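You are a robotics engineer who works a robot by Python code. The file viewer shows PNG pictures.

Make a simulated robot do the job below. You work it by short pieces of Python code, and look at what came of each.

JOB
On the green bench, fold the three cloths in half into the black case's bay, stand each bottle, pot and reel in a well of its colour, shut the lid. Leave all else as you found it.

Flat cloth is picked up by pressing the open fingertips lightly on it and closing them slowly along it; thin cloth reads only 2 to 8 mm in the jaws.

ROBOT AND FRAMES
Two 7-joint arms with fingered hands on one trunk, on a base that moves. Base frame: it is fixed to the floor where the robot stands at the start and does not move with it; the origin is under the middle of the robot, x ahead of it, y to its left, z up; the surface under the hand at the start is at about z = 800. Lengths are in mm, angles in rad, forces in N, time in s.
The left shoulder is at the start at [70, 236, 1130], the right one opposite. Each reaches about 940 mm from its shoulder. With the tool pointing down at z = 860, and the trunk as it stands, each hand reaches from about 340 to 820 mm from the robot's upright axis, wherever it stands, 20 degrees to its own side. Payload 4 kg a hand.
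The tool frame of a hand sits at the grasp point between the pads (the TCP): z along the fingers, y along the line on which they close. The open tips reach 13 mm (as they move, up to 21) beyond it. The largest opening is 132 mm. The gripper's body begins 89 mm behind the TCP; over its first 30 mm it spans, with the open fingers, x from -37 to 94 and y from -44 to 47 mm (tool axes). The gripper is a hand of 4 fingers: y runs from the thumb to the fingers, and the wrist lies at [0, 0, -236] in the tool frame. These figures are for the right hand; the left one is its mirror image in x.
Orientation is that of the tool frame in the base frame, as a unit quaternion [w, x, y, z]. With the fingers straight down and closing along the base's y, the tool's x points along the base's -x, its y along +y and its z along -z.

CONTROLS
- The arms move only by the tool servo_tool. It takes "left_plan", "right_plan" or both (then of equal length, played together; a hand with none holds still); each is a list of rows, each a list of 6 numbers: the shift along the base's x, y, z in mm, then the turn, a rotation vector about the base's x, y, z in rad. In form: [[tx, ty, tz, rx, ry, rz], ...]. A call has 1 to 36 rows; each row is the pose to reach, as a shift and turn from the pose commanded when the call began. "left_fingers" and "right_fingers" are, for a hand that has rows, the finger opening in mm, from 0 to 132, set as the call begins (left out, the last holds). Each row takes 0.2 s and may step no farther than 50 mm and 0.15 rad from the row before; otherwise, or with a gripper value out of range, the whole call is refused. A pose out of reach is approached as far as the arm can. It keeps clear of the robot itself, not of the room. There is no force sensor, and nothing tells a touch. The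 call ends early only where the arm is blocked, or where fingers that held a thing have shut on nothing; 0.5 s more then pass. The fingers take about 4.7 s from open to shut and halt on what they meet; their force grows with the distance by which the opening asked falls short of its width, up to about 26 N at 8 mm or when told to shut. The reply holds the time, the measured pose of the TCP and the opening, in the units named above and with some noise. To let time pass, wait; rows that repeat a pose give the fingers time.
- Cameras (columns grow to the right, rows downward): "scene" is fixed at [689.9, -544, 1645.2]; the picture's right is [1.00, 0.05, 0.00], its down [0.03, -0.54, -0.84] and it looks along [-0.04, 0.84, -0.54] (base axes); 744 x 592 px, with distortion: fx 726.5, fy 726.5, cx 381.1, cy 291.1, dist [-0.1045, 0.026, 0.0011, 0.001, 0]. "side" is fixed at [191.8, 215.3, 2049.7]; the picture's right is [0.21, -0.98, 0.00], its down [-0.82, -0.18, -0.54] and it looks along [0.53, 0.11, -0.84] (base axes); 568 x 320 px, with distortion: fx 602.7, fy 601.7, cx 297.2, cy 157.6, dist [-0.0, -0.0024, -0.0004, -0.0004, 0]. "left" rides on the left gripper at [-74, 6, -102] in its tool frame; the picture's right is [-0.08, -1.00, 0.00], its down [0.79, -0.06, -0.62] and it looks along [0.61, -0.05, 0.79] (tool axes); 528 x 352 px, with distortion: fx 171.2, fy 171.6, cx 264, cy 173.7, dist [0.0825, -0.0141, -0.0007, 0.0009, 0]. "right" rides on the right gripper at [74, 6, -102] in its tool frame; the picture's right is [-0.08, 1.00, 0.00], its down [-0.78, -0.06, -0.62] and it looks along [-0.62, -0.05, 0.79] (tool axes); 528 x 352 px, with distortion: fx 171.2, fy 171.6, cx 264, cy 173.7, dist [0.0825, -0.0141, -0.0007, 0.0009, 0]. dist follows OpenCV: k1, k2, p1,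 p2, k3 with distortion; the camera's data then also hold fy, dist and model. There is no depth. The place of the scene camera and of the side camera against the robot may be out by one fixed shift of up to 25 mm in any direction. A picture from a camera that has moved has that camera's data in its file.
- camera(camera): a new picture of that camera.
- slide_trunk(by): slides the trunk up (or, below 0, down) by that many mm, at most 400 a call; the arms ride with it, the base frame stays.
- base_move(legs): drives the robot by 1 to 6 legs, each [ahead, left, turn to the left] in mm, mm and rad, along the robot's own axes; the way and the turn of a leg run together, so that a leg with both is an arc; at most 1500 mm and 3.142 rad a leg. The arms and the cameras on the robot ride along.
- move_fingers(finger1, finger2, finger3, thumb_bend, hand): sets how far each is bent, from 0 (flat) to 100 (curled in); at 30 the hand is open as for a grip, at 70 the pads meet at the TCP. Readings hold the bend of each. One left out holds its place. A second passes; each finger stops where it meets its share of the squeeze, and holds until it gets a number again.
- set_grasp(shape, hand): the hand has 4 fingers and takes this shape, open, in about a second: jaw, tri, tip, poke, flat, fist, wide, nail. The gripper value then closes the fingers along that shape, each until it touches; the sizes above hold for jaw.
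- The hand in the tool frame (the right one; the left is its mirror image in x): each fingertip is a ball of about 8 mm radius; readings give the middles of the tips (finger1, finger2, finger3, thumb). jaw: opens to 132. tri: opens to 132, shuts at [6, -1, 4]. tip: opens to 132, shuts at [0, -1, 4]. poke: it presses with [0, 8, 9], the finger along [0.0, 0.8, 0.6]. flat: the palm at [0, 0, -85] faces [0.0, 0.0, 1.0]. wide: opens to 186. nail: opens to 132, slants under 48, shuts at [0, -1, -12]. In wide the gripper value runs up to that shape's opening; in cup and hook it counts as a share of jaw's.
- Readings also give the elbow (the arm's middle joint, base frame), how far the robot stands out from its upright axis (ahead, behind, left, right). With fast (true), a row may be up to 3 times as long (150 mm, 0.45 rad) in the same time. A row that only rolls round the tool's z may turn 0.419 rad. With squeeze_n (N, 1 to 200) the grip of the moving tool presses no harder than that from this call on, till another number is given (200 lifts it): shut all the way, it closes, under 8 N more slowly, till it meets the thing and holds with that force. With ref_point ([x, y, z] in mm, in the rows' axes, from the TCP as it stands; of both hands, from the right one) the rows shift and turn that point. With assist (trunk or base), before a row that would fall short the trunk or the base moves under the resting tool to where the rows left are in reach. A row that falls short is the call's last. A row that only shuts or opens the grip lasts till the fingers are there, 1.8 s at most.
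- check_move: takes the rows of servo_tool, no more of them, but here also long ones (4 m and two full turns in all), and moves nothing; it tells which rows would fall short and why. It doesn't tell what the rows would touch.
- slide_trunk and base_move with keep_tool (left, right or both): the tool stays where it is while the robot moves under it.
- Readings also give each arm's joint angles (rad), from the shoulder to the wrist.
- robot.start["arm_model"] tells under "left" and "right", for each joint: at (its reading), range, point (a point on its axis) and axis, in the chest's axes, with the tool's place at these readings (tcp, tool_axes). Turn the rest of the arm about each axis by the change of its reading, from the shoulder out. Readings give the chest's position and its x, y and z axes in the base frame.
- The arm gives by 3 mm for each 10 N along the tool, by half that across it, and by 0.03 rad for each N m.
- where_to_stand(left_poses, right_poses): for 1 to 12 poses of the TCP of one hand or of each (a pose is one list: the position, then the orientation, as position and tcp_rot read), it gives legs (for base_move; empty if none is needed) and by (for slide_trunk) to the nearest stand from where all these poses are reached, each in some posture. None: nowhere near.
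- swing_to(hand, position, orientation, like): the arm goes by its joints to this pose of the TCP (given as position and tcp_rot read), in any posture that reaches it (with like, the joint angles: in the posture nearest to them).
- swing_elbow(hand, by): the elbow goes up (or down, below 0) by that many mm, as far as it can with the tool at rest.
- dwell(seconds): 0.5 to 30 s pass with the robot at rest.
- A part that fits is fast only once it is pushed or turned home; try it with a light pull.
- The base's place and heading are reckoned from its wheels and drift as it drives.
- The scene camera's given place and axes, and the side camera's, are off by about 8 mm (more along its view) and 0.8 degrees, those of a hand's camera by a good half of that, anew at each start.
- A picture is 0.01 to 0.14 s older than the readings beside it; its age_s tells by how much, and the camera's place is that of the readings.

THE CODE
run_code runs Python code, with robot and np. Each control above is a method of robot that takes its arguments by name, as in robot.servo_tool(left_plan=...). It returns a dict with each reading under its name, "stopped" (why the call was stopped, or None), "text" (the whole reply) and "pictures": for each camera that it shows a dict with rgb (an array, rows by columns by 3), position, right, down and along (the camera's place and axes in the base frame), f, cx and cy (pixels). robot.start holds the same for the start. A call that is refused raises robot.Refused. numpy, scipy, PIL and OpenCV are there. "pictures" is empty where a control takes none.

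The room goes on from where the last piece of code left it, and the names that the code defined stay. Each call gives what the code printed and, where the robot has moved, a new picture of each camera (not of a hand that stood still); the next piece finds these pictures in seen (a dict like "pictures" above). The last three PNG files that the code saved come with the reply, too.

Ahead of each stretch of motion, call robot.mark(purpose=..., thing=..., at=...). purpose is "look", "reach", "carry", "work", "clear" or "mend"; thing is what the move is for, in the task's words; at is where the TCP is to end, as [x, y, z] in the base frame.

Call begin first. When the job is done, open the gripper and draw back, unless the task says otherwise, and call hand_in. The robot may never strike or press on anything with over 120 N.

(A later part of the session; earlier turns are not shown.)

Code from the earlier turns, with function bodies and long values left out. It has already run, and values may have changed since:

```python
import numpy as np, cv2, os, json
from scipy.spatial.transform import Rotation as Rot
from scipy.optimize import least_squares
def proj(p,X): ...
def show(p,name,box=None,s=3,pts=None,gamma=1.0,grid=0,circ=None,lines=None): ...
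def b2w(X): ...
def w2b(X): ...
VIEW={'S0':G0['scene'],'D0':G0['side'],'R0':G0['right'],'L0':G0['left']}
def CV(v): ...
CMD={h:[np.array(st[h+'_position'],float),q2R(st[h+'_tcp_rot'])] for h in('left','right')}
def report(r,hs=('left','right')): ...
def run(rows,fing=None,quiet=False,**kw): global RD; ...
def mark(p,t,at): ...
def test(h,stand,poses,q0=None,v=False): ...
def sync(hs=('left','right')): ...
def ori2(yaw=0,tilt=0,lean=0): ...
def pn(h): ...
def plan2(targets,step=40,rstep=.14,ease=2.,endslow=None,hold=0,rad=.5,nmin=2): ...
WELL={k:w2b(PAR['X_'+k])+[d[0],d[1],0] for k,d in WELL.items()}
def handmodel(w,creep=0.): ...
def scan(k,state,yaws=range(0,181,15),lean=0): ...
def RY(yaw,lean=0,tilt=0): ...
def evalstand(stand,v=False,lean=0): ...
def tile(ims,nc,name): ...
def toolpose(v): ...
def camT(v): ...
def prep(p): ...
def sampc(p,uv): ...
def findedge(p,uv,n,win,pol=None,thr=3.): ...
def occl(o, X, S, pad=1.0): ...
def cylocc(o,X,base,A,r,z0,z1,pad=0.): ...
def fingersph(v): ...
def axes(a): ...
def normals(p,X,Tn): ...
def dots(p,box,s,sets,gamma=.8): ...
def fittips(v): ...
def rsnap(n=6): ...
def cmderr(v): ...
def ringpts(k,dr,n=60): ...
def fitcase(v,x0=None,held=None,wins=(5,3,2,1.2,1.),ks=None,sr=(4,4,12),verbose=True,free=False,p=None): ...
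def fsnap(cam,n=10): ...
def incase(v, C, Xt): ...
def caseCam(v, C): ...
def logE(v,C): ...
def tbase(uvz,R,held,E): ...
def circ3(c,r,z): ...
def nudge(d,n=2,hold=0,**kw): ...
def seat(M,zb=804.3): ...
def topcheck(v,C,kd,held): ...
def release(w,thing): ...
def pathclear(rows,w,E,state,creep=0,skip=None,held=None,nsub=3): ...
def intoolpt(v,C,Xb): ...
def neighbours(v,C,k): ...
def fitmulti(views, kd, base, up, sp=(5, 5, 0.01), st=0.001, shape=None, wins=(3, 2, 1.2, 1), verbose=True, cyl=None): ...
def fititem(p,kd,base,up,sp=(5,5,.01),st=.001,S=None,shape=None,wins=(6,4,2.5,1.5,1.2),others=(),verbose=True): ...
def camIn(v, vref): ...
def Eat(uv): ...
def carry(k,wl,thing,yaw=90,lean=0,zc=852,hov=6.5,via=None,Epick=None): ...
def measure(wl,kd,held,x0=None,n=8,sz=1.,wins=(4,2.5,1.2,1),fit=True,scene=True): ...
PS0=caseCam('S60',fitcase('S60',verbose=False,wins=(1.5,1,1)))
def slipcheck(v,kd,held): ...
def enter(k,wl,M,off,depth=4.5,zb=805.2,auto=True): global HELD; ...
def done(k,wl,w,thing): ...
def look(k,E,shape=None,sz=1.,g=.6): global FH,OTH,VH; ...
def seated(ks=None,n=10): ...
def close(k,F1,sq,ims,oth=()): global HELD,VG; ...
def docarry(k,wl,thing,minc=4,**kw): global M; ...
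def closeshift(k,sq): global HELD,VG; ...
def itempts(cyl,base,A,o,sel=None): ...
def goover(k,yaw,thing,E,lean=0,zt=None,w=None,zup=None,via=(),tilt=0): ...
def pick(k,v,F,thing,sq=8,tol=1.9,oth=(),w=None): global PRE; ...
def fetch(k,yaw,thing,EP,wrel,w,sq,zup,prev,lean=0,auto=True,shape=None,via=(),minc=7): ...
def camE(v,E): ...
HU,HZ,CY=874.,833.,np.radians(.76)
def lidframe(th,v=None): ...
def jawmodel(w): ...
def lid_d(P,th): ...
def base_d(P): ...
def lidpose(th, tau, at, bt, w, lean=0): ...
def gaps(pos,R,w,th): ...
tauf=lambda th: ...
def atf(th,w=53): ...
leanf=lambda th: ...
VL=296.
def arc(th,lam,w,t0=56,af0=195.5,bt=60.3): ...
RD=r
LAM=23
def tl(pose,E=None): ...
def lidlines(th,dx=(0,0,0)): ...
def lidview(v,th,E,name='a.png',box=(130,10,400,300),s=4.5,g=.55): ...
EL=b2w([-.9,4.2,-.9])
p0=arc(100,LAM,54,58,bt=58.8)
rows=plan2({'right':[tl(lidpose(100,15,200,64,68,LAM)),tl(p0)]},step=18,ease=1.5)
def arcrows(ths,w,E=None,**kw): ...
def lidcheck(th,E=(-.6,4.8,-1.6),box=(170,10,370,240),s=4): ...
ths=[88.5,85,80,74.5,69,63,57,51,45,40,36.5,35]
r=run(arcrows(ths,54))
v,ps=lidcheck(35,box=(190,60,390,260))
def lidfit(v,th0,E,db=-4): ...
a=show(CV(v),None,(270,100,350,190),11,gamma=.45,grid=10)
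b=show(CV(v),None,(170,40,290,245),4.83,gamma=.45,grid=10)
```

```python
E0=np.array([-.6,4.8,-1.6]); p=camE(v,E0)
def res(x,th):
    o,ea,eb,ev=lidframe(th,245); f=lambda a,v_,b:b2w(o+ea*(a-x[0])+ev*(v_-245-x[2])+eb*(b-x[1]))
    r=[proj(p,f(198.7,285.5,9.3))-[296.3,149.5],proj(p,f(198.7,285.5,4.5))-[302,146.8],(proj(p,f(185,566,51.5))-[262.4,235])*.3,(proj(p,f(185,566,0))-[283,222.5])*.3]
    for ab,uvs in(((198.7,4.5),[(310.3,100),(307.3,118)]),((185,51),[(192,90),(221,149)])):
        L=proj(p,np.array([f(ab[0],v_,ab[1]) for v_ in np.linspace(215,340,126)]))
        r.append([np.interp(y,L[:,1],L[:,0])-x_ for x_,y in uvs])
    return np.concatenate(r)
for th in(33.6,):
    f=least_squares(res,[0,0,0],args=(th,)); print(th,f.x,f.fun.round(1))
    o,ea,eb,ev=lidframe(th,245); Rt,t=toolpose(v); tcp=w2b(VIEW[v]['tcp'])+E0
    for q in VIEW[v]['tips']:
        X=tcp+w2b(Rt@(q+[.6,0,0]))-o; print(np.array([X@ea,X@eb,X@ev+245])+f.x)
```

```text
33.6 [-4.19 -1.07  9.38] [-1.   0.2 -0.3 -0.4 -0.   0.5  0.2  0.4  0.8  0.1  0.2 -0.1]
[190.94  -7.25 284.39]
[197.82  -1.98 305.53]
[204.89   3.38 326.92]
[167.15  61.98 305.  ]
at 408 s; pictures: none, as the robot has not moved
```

```python
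d=fsnap('side',16); pd=CV(d); s=fsnap('scene',16); ps=dict(CV(s),**{q:PS0[q] for q in('position','right','down','along')})
Rt,t=toolpose(v); TP=np.array([VIEW[v]['tcp']+b2w(E0)+Rt@(q+[.6,0,0]) for q in VIEW[v]['tips']])
def balls(p): return [(proj(p,X),(9 if i==3 else 8)*p['f']/((X-p['position'])@p['along'])) for i,X in enumerate(TP)]
a=show(ps,None,(360,275,450,375),9,gamma=.5,grid=10,circ=balls(ps),lines=[proj(ps,l) for l in lidlines(33.6)])
b=show(pd,None,(228,190,300,280),10,gamma=.5,grid=10,circ=balls(pd),lines=[proj(pd,l) for l in lidlines(33.6)]); tile([a,b],2,'a.png')
o0,ea0,eb0,ev0=lidframe(0,245); f0=lambda a,v_,b:b2w(o0+ea0*a+ev0*(v_-245)+eb0*b)
L=[np.array([f0(a_,v_,0) for v_ in np.linspace(200,567,30)]) for a_ in(185,179)]+[np.array([f0(a_,v_,0) for a_ in np.linspace(100,179,10)]) for v_ in(263,268)]
show(p,'b.png',(290,0,420,150),7,gamma=.5,grid=20,lines=[proj(p,l) for l in L])
```

```text
at 408 s; pictures: a.png, b.png
```

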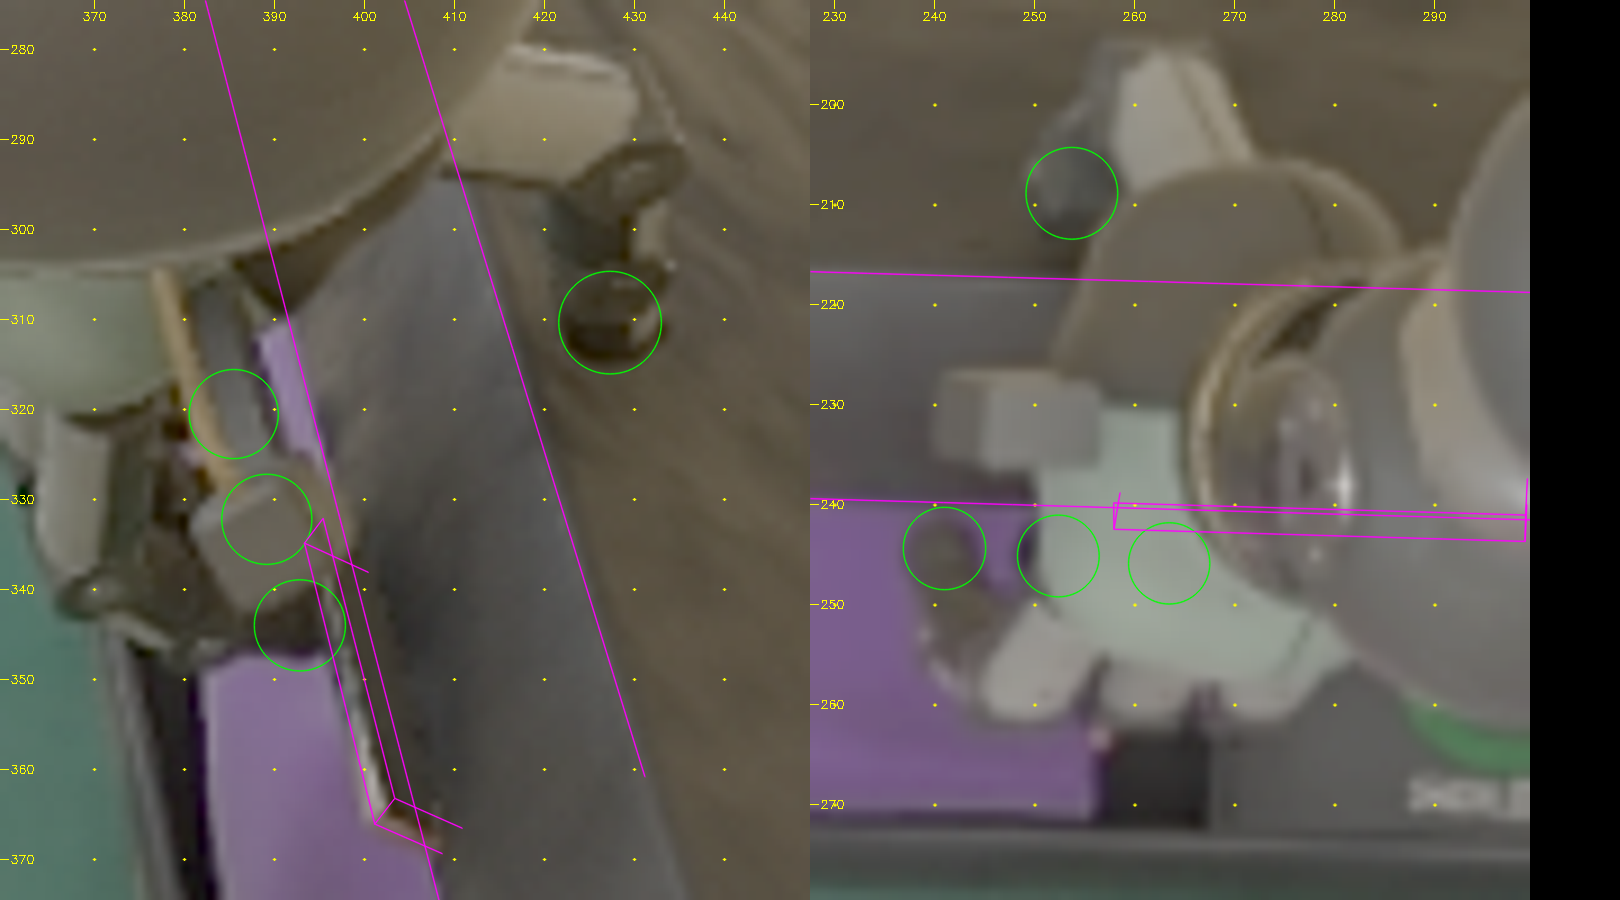

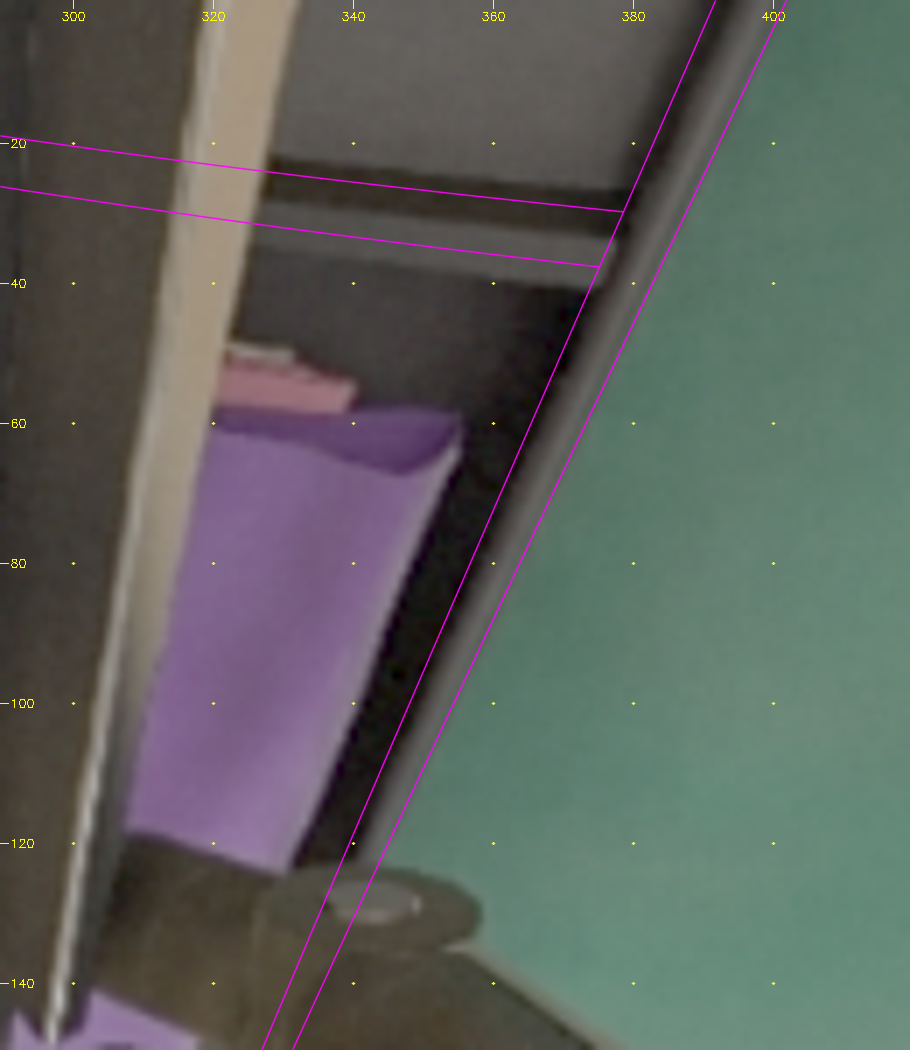

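```python
rows=arcrows([33.5,30,25,20,15,10.5,7,4.3,2.4,1,0],54)
c=robot.check_move(right_plan=np.round(rows['right'],4).tolist()); print(c['text'].split('\n')[0])
r=run(rows); print(r['right_fingertips'],r['right_joint angles'])
v,ps=lidcheck(0,box=(190,60,390,260))
d=fsnap('side',12); show(CV(d),'b.png',(115,200,450,300),5,gamma=.55)
```

```text
every row is in reach
t 410.3 rows 11
right uvz [685.37 288.74 868.9 ] err [-0.41  0.81  3.95] rot [  3.79 -11.99   1.09] w 58.8 bend [54.0, 54.0, 54.0, 51.0]
[[22.4, 35.4, 6.2], [0.5, 34.8, 6.0], [-22.6, 33.3, 6.3], [-0.2, -41.8, 4.0]] [1.503, 0.194, -2.217, 1.848, -0.833, -1.307, 0.112]
at 410 s; pictures: scene, right, side, a.png, b.png
```

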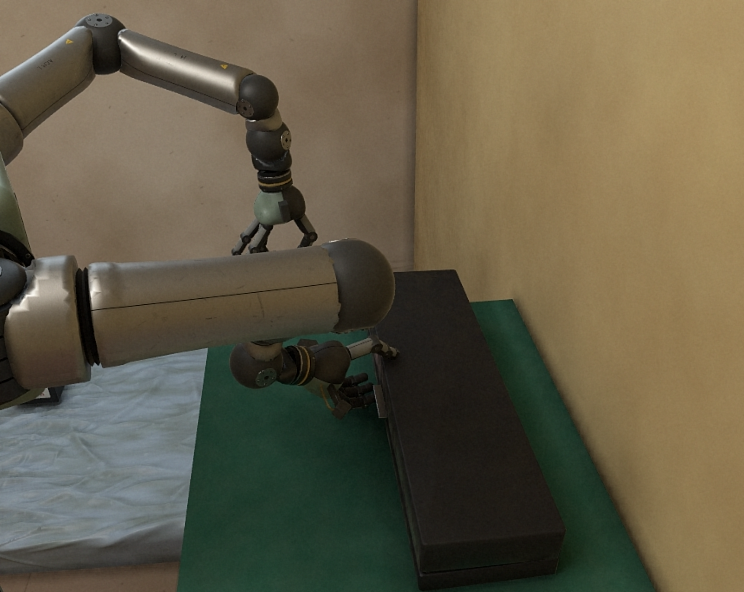

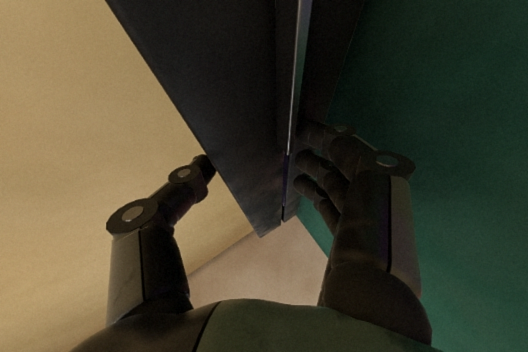

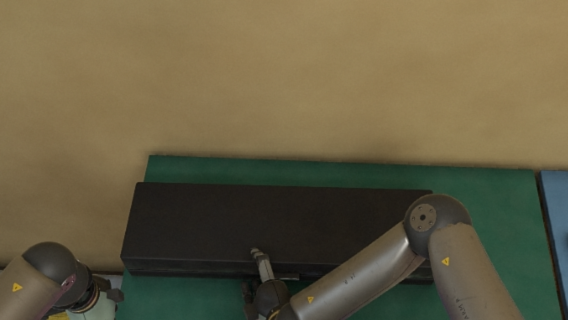

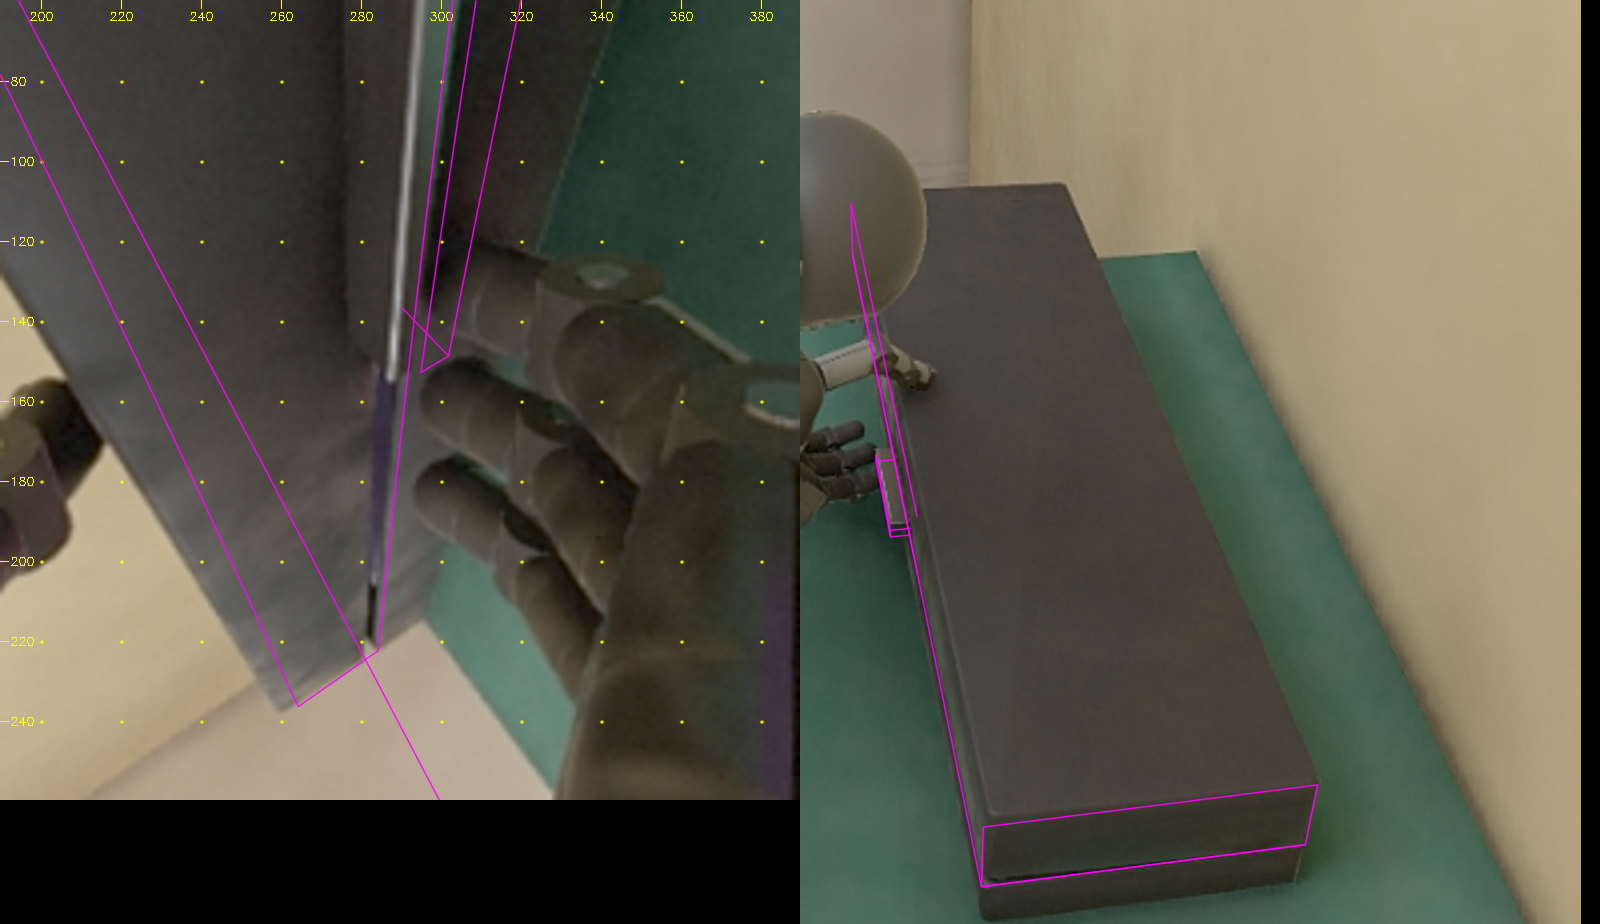

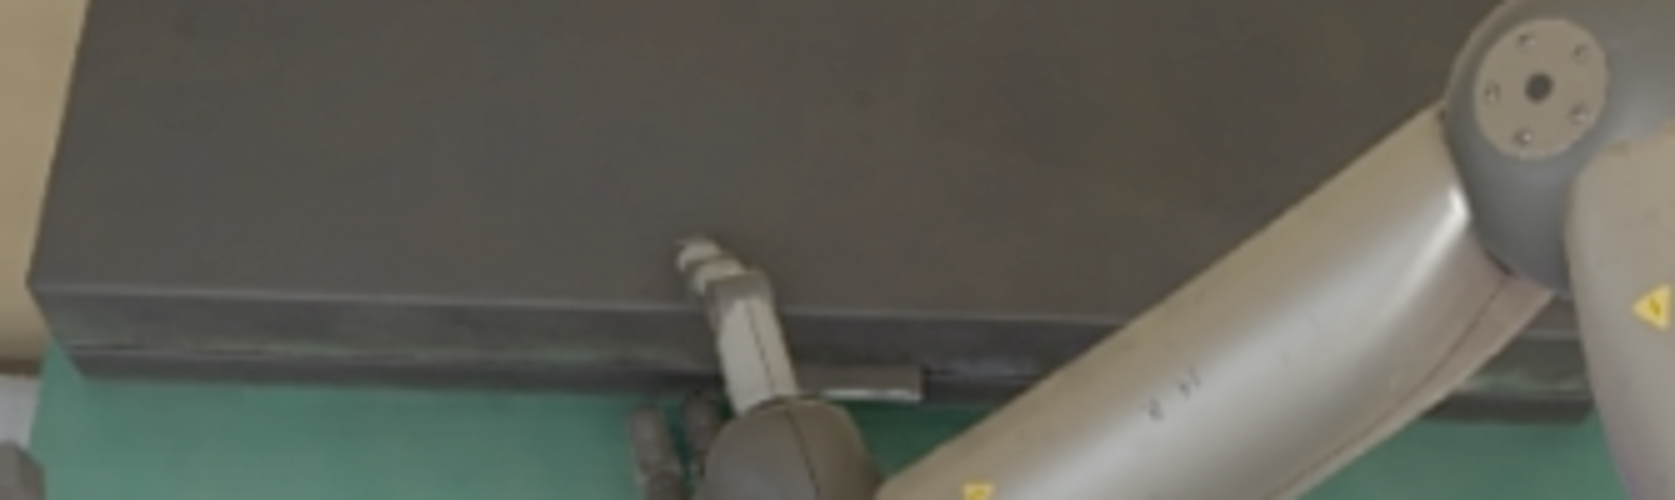

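```python
VLID=v; print([k for k in VIEW if k[0] in 'SD'][-14:])
pS=dict(CV('S60'),**{q:PS0[q] for q in('position','right','down','along')}); pD=CV('D123') if 'D123' in VIEW else CV('D131')
o,ea,eb,ev=lidframe(100,245); f=lambda a,v_,b:b2w(o+ea*a+ev*(v_-245)+eb*b)
def cl(p,b): return proj(p,np.array([f(5,v_,b) for v_ in np.linspace(-70,562,20)]+[f(180,562,b)]))
a=show(pS,None,(440,200,540,330),7,gamma=.45,grid=10); b=show(pS,None,(440,200,540,330),7,gamma=.45,lines=[cl(pS,40),cl(pS,48)])
tile([a,b],2,'a.png')
p=caseCam('R132',fitcase('R132',np.r_[b2w([1.3,-2,2]),0,0,0],verbose=False)); 
a=show(p,None,(150,90,260,290),5,gamma=.5,grid=10); b=show(p,None,(150,90,260,290),5,gamma=.5,lines=[cl(p,40)[8:],cl(p,48)[8:]]+[proj(p,circ3(WELL['blueA'],7.5,z)) for z in(873,879)])
p3=caseCam('R117',fitcase('R117',np.r_[b2w([1.3,-2,2]),0,0,0],verbose=False)); c=show(p3,None,(75,85,190,175),5,gamma=.5,lines=[proj(p3,circ3(WELL['blueB'],7.5,z)) for z in(873,879)])
tile([a,b,c],3,'b.png')
```

```text
['S111', 'S117', 'S123', 'S129', 'S131', 'D131', 'D132', 'S132', 'S133', 'S134', 'S135', 'D135', 'S136', 'D136']
at 410 s; pictures: a.png, b.png
```

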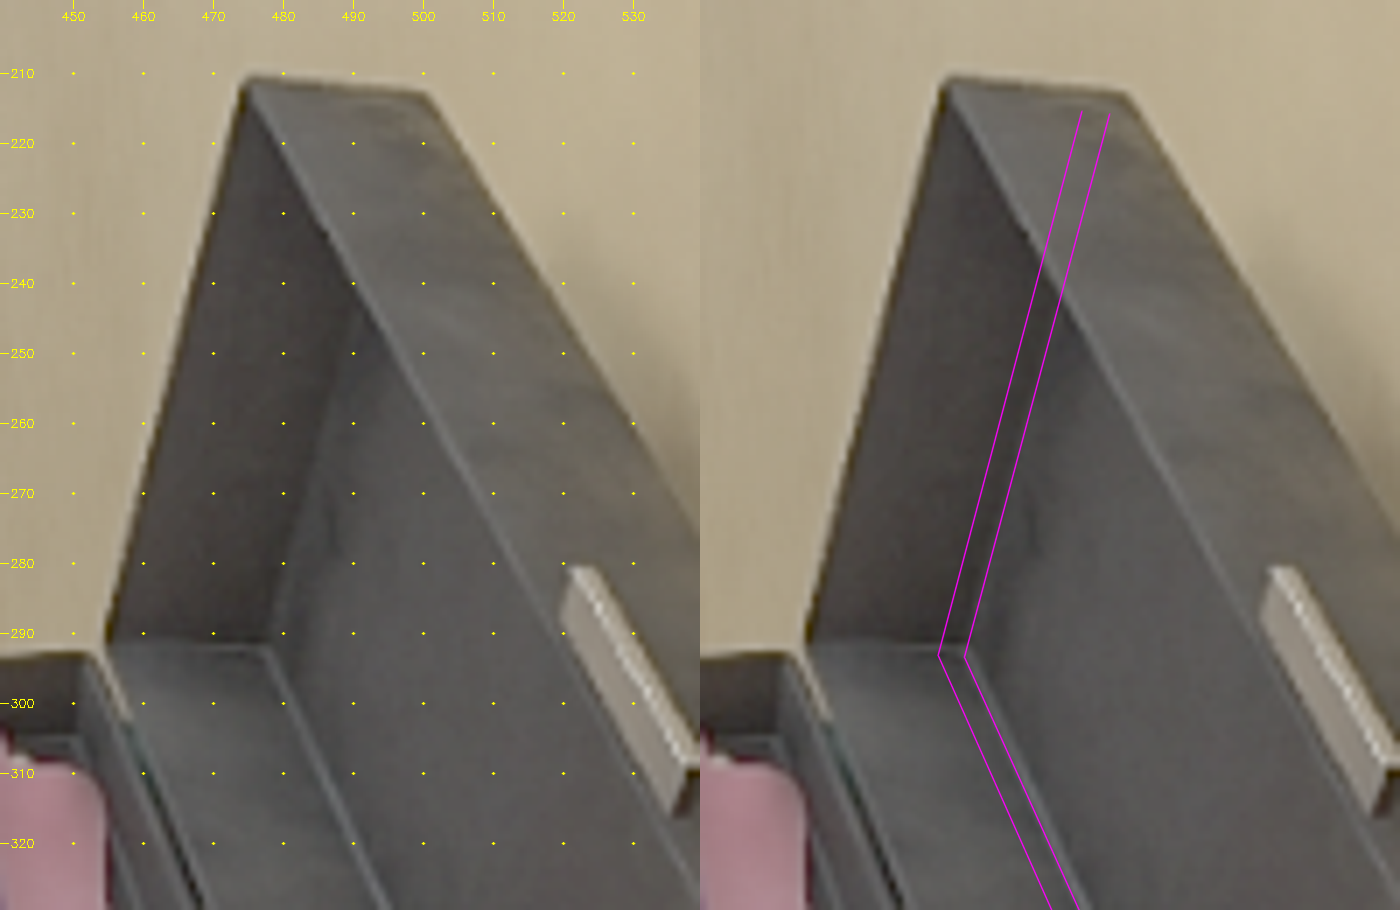

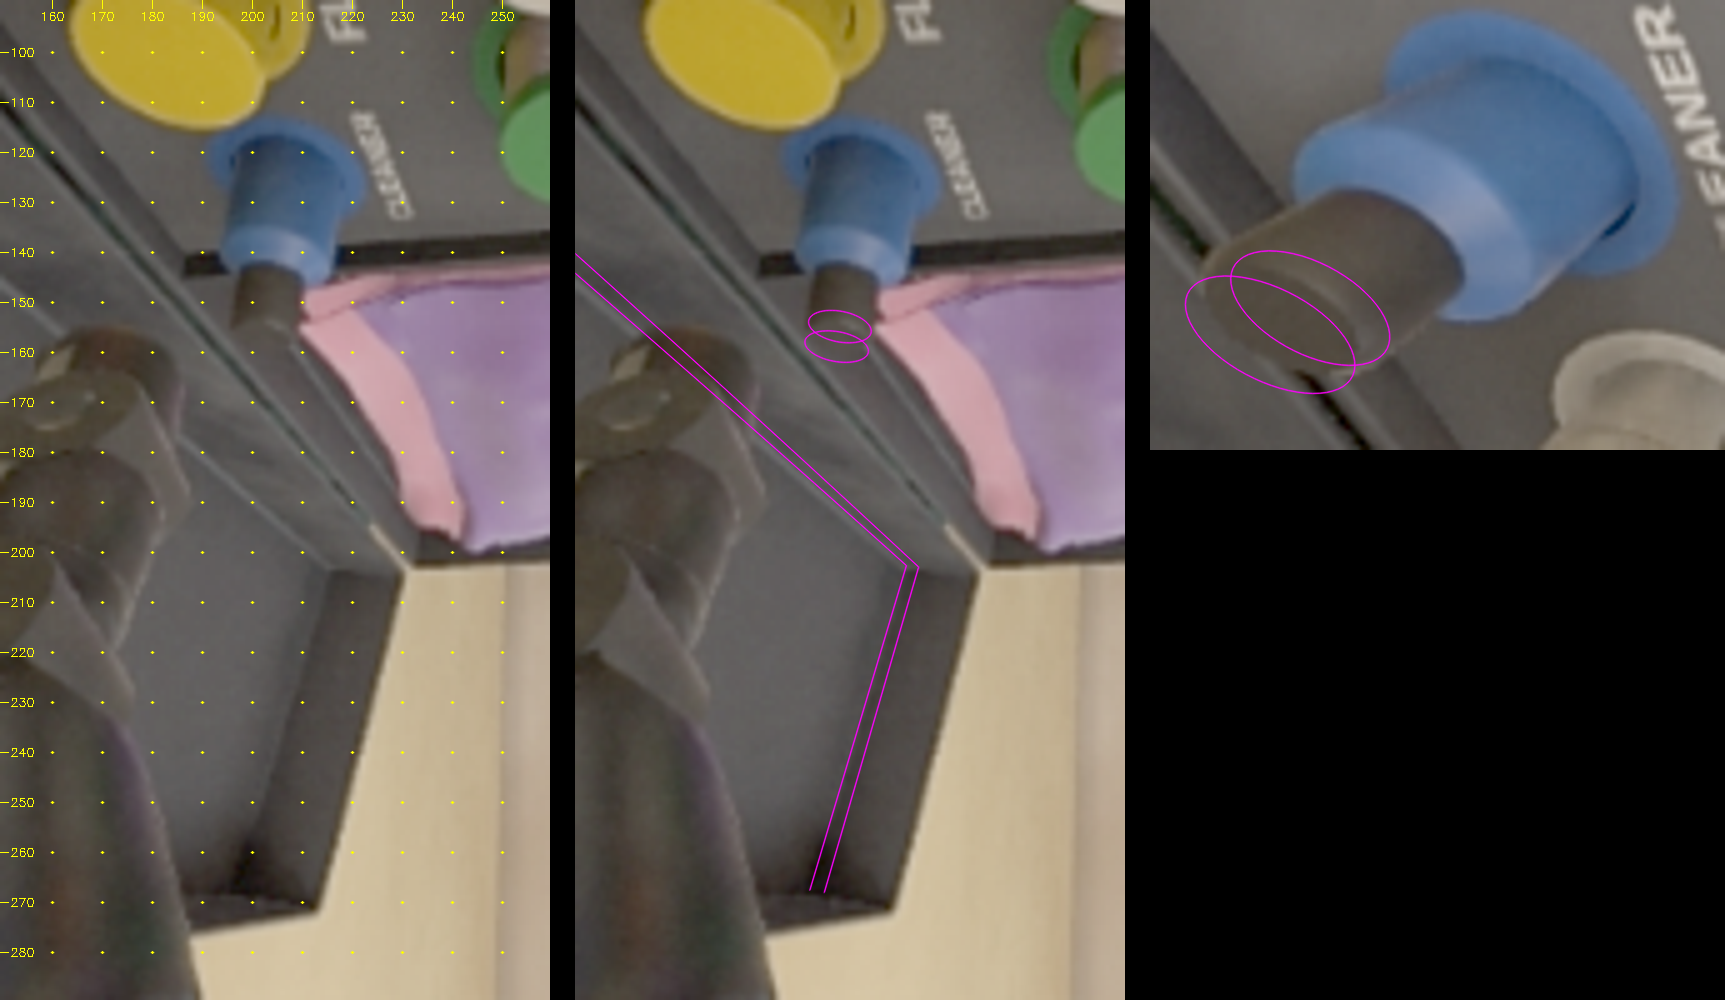

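```python
import inspect
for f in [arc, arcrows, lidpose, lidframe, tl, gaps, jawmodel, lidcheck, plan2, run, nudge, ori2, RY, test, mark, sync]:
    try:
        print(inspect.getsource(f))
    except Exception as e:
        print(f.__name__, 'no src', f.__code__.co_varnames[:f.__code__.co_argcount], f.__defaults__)
print(CMD)
print({k:v for k,v in RD.items() if k not in ('pictures','text')})
```

```text
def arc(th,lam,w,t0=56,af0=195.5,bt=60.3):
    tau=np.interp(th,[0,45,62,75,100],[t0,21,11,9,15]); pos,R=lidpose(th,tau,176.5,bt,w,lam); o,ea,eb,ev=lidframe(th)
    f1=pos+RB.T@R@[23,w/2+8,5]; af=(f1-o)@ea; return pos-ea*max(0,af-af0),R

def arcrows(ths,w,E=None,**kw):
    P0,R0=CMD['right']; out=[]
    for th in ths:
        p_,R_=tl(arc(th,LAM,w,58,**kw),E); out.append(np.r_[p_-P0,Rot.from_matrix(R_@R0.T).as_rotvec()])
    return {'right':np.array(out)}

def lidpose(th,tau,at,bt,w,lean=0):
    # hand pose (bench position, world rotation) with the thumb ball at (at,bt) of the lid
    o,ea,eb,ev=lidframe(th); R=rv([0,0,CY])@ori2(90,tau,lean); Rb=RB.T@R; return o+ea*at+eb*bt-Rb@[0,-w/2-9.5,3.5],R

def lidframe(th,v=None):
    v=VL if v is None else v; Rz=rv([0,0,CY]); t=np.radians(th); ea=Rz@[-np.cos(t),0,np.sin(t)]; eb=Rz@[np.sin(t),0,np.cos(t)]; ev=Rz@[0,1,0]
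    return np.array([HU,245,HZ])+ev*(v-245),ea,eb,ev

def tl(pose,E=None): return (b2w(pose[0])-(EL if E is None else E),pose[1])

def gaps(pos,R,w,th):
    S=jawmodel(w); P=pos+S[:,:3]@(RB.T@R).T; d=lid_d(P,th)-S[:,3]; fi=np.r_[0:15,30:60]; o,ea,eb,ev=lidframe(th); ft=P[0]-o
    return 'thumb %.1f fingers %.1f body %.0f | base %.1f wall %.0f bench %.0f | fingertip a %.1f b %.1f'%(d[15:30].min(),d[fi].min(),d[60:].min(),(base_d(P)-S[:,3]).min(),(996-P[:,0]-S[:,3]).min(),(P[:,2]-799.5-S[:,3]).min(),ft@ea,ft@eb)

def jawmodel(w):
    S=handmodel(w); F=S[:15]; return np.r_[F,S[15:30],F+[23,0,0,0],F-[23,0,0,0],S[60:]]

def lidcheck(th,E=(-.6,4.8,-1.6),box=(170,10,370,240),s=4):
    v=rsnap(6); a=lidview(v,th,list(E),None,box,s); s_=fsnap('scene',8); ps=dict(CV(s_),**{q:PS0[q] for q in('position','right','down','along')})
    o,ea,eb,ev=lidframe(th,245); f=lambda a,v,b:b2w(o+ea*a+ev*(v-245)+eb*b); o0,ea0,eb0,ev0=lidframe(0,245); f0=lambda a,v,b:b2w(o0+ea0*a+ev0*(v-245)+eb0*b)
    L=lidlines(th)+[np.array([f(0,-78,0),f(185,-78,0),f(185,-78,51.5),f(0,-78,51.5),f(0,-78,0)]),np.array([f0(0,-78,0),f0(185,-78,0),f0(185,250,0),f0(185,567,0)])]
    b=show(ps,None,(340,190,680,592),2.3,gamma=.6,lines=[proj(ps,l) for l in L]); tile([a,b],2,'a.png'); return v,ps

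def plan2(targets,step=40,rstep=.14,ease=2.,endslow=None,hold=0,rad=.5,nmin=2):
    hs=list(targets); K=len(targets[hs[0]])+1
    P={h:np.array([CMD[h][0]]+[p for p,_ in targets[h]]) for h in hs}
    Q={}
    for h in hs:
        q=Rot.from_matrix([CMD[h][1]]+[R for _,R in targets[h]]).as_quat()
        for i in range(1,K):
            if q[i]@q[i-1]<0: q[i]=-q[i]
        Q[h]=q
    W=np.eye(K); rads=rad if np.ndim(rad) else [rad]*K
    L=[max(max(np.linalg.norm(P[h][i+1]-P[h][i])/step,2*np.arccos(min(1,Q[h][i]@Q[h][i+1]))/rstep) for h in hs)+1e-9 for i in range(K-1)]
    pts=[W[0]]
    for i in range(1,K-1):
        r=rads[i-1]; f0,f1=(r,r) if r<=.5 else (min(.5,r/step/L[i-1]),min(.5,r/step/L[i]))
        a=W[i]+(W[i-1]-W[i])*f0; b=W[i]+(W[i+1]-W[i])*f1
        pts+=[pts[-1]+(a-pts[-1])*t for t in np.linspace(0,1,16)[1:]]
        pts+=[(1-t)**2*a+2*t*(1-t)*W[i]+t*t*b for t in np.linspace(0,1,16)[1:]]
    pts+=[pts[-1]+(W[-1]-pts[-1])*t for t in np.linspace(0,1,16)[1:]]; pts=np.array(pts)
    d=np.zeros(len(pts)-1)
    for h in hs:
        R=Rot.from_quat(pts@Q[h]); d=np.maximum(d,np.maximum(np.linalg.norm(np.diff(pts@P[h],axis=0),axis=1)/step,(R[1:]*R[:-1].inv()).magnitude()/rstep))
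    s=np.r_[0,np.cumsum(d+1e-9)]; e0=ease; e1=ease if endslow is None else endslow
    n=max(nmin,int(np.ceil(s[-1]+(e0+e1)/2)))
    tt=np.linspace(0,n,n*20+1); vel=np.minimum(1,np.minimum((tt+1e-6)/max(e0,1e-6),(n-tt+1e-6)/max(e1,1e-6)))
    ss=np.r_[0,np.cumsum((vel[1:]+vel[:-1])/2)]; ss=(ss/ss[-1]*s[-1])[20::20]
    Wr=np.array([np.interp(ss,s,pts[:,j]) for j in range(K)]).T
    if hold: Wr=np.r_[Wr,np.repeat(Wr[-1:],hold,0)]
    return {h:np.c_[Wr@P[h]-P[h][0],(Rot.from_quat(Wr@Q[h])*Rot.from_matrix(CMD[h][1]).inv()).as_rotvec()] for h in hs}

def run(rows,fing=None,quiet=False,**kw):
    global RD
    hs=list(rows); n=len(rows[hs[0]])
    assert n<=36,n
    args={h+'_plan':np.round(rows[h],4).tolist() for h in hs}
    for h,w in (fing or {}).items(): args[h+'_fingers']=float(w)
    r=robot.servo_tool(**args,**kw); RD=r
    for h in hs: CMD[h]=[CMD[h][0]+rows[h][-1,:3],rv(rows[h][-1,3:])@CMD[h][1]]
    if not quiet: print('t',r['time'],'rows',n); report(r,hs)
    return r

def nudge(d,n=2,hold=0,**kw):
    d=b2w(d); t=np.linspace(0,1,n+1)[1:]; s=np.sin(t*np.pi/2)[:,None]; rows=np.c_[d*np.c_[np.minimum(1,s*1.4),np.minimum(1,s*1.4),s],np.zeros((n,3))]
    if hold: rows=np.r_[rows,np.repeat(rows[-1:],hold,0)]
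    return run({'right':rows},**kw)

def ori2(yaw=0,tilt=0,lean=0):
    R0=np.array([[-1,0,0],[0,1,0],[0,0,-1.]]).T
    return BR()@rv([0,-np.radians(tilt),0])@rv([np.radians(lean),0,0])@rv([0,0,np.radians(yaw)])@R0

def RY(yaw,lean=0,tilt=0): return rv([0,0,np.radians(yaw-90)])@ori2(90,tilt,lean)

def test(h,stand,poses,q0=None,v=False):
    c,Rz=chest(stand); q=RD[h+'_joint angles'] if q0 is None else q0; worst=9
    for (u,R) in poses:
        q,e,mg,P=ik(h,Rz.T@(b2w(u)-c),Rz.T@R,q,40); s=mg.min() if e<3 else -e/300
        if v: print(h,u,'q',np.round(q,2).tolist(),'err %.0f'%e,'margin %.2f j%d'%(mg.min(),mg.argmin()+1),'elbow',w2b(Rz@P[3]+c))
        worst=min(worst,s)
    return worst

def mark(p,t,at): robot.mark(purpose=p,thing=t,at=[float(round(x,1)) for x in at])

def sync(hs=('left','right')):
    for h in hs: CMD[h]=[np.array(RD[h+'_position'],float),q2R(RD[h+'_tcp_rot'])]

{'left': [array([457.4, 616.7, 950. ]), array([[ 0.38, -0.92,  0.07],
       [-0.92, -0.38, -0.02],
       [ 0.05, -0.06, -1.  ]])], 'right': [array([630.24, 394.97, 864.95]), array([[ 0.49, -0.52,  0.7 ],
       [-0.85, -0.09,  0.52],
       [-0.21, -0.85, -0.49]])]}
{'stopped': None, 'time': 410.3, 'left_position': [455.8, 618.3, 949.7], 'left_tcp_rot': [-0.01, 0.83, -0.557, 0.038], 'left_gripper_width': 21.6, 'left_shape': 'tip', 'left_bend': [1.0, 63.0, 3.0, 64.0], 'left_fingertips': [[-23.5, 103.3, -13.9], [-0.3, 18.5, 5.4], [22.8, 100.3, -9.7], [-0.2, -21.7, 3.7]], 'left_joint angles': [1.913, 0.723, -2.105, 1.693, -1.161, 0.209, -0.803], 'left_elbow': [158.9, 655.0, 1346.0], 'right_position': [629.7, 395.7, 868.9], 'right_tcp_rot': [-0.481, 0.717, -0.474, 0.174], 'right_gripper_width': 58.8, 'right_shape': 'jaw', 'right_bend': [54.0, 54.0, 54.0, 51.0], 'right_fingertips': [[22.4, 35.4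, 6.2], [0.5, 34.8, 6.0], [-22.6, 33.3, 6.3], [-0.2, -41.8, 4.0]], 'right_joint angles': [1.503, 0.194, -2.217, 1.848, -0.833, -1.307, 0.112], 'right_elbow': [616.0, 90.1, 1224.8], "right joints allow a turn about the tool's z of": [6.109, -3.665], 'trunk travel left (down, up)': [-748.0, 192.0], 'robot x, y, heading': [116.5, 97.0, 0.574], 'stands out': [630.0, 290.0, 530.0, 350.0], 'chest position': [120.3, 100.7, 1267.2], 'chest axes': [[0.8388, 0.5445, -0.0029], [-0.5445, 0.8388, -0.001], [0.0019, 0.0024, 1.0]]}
at 410 s; pictures: none, as the robot has not moved
```

```python
v_,ps_=lidcheck(2.3)
s=fsnap('scene',8); sd=fsnap('side',8)
from PIL import Image
Image.fromarray(np.clip(s['rgb'],0,255).astype(np.uint8)).resize((1488,1184)).save('b.png')
Image.fromarray(np.clip(v_['rgb'],0,255).astype(np.uint8)).resize((1584,1056)).save('c.png')
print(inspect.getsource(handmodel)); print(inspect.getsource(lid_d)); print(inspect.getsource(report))
print(HU,HZ,CY,VL,LAM,EL)
```

```text
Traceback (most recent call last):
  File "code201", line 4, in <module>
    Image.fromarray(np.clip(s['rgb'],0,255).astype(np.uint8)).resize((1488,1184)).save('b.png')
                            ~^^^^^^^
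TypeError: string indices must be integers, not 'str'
at 410 s; pictures: a.png
```

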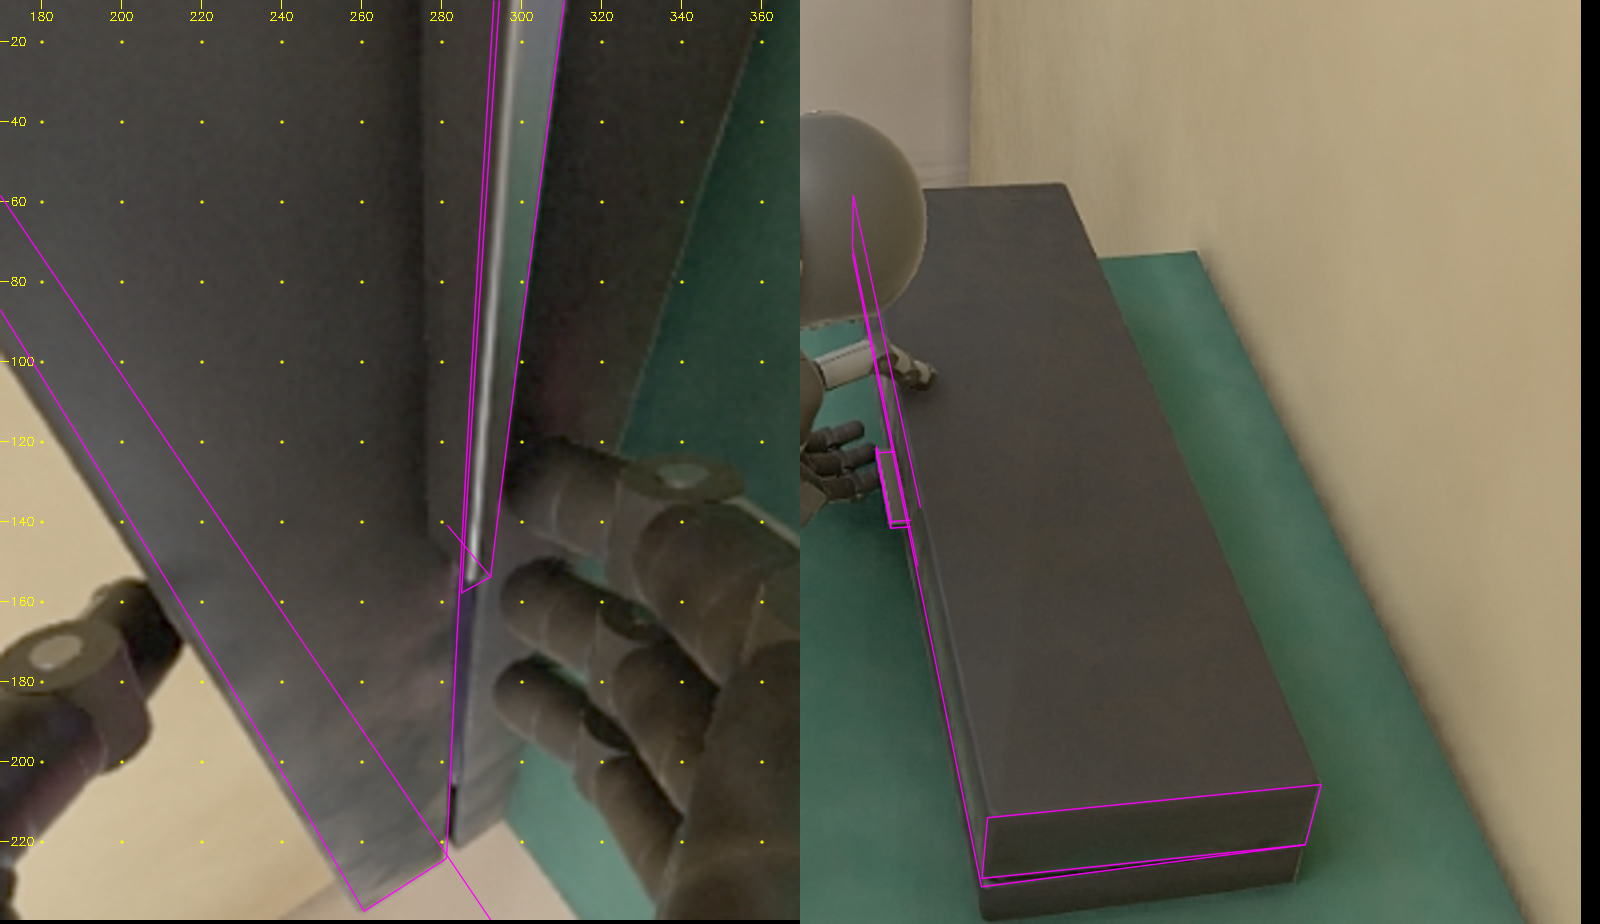

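```python
from PIL import Image
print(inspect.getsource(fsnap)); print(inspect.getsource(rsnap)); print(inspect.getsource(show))
a=show(ps_,None,(0,0,744,592),2,gamma=.7,grid=0) if False else None
Image.fromarray(np.clip(ps_['rgb'],0,255).astype(np.uint8)).resize((1488,1184)).save('b.png')
Image.fromarray(np.clip(v_['rgb'],0,255).astype(np.uint8)).resize((1584,1056)).save('c.png')
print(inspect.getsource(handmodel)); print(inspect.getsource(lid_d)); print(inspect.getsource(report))
print(HU,HZ,CY,VL,LAM,EL)
```

```text
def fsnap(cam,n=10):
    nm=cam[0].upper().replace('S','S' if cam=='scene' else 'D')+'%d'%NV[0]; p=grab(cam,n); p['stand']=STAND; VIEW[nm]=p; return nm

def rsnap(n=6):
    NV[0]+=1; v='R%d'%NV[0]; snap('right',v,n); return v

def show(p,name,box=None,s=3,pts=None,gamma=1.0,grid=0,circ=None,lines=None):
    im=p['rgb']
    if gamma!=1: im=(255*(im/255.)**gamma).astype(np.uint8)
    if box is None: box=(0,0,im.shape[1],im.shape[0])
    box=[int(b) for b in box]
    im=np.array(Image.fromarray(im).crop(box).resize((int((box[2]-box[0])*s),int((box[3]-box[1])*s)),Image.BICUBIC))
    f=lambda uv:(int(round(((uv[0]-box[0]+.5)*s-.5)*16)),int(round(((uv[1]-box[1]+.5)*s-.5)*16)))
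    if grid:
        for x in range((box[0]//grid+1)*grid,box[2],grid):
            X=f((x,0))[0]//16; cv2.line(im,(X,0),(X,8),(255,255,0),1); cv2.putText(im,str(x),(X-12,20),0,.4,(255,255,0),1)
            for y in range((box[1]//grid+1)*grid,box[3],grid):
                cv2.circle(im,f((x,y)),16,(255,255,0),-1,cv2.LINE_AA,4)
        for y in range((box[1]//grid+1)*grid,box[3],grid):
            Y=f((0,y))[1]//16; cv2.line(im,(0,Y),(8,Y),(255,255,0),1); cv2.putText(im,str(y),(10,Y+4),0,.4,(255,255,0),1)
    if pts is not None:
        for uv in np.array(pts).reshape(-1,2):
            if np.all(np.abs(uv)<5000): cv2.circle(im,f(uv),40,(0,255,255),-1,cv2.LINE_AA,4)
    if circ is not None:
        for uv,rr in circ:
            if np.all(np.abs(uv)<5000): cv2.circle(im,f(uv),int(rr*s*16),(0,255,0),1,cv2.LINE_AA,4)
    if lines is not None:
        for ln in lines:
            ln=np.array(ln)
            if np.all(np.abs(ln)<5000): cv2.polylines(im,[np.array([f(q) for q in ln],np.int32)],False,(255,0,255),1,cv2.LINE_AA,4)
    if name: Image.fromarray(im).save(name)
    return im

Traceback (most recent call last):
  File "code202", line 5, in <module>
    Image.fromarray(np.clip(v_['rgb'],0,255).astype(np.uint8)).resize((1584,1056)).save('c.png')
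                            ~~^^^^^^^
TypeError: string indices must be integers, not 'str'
at 410 s; pictures: b.png
```

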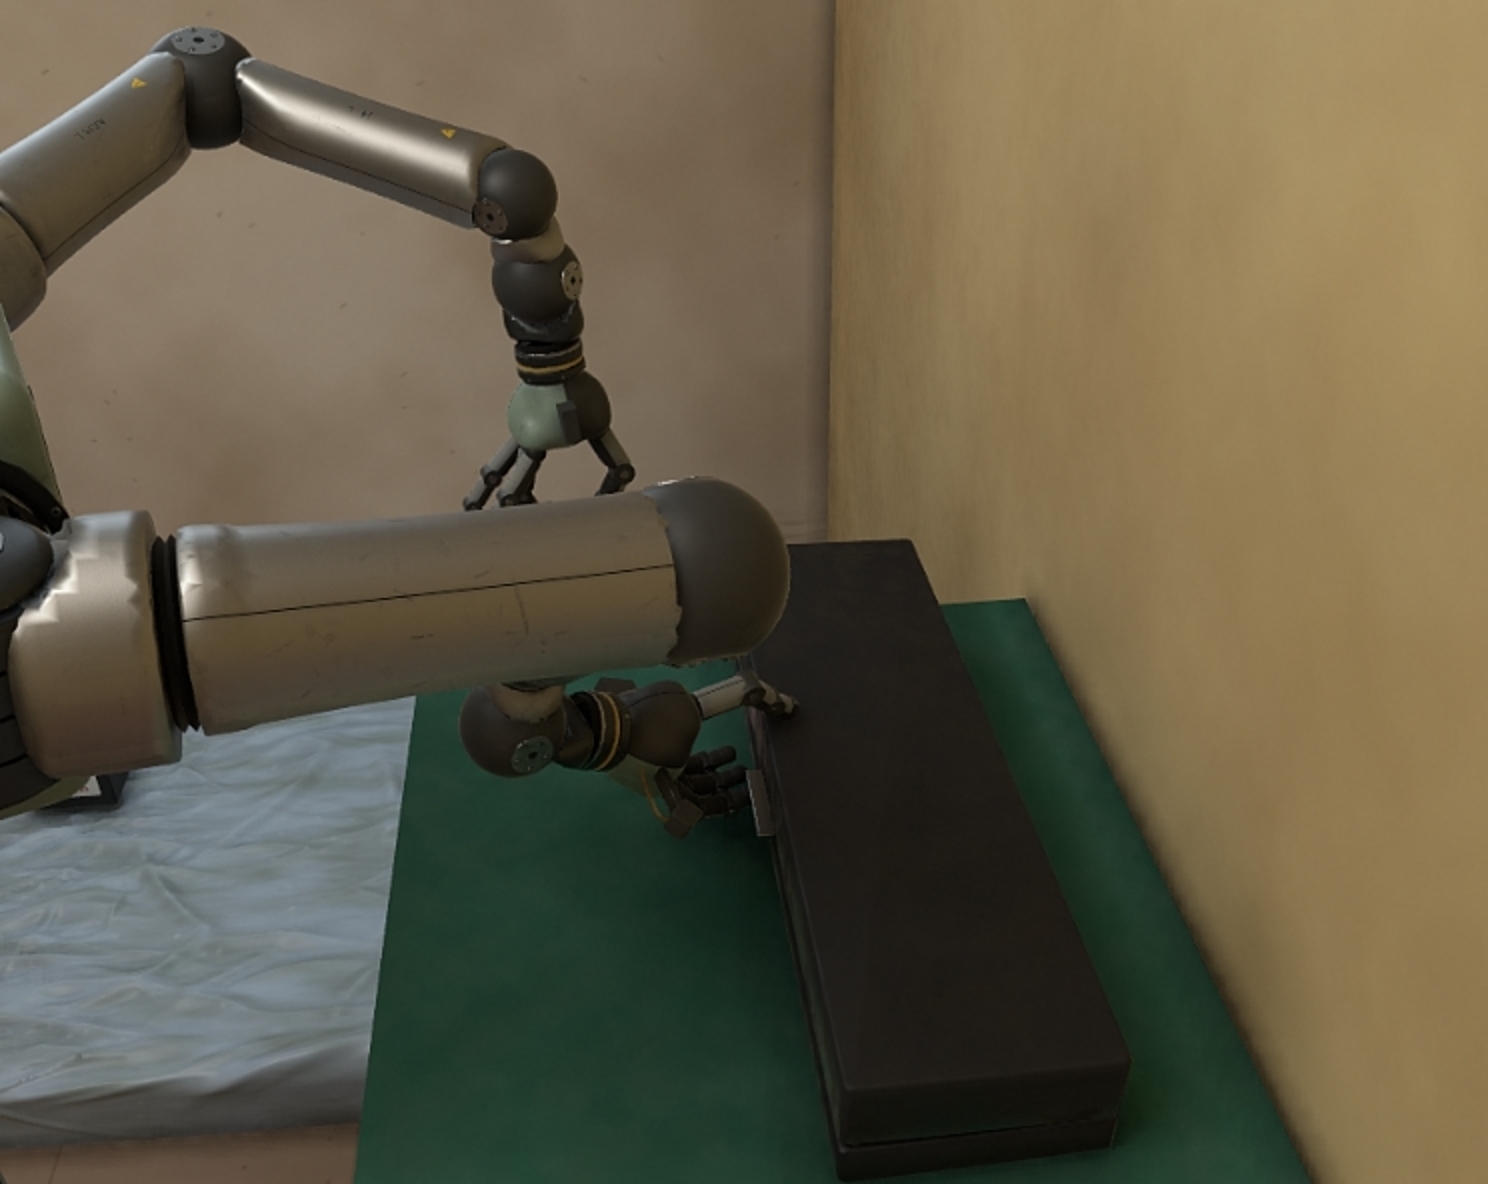

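```python
mark('work','lid',CMD['right'][0]+b2w([-1.5,0,-9]))
d=b2w([-1.5,0,-9]); rows=np.c_[np.array([.3,.62,.88,1,1])[:,None]*d,np.zeros((5,3))]
r=run({'right':rows},squeeze_n=200)
print(r['right_fingertips'],r['right_bend'],r['stopped'])
v_,ps_=lidcheck(0)
```

```text
t 411.8 rows 5
right uvz [684.55 289.28 864.2 ] err [0.27 1.35 8.25] rot [  9.93 -22.74  -0.52] w 56.4 bend [54.0, 54.0, 54.0, 52.0]
[[22.4, 35.4, 6.2], [0.5, 34.8, 6.0], [-22.6, 33.3, 6.3], [-0.1, -40.0, 3.3]] [54.0, 54.0, 54.0, 52.0] None
at 412 s; pictures: scene, right, side, a.png
```

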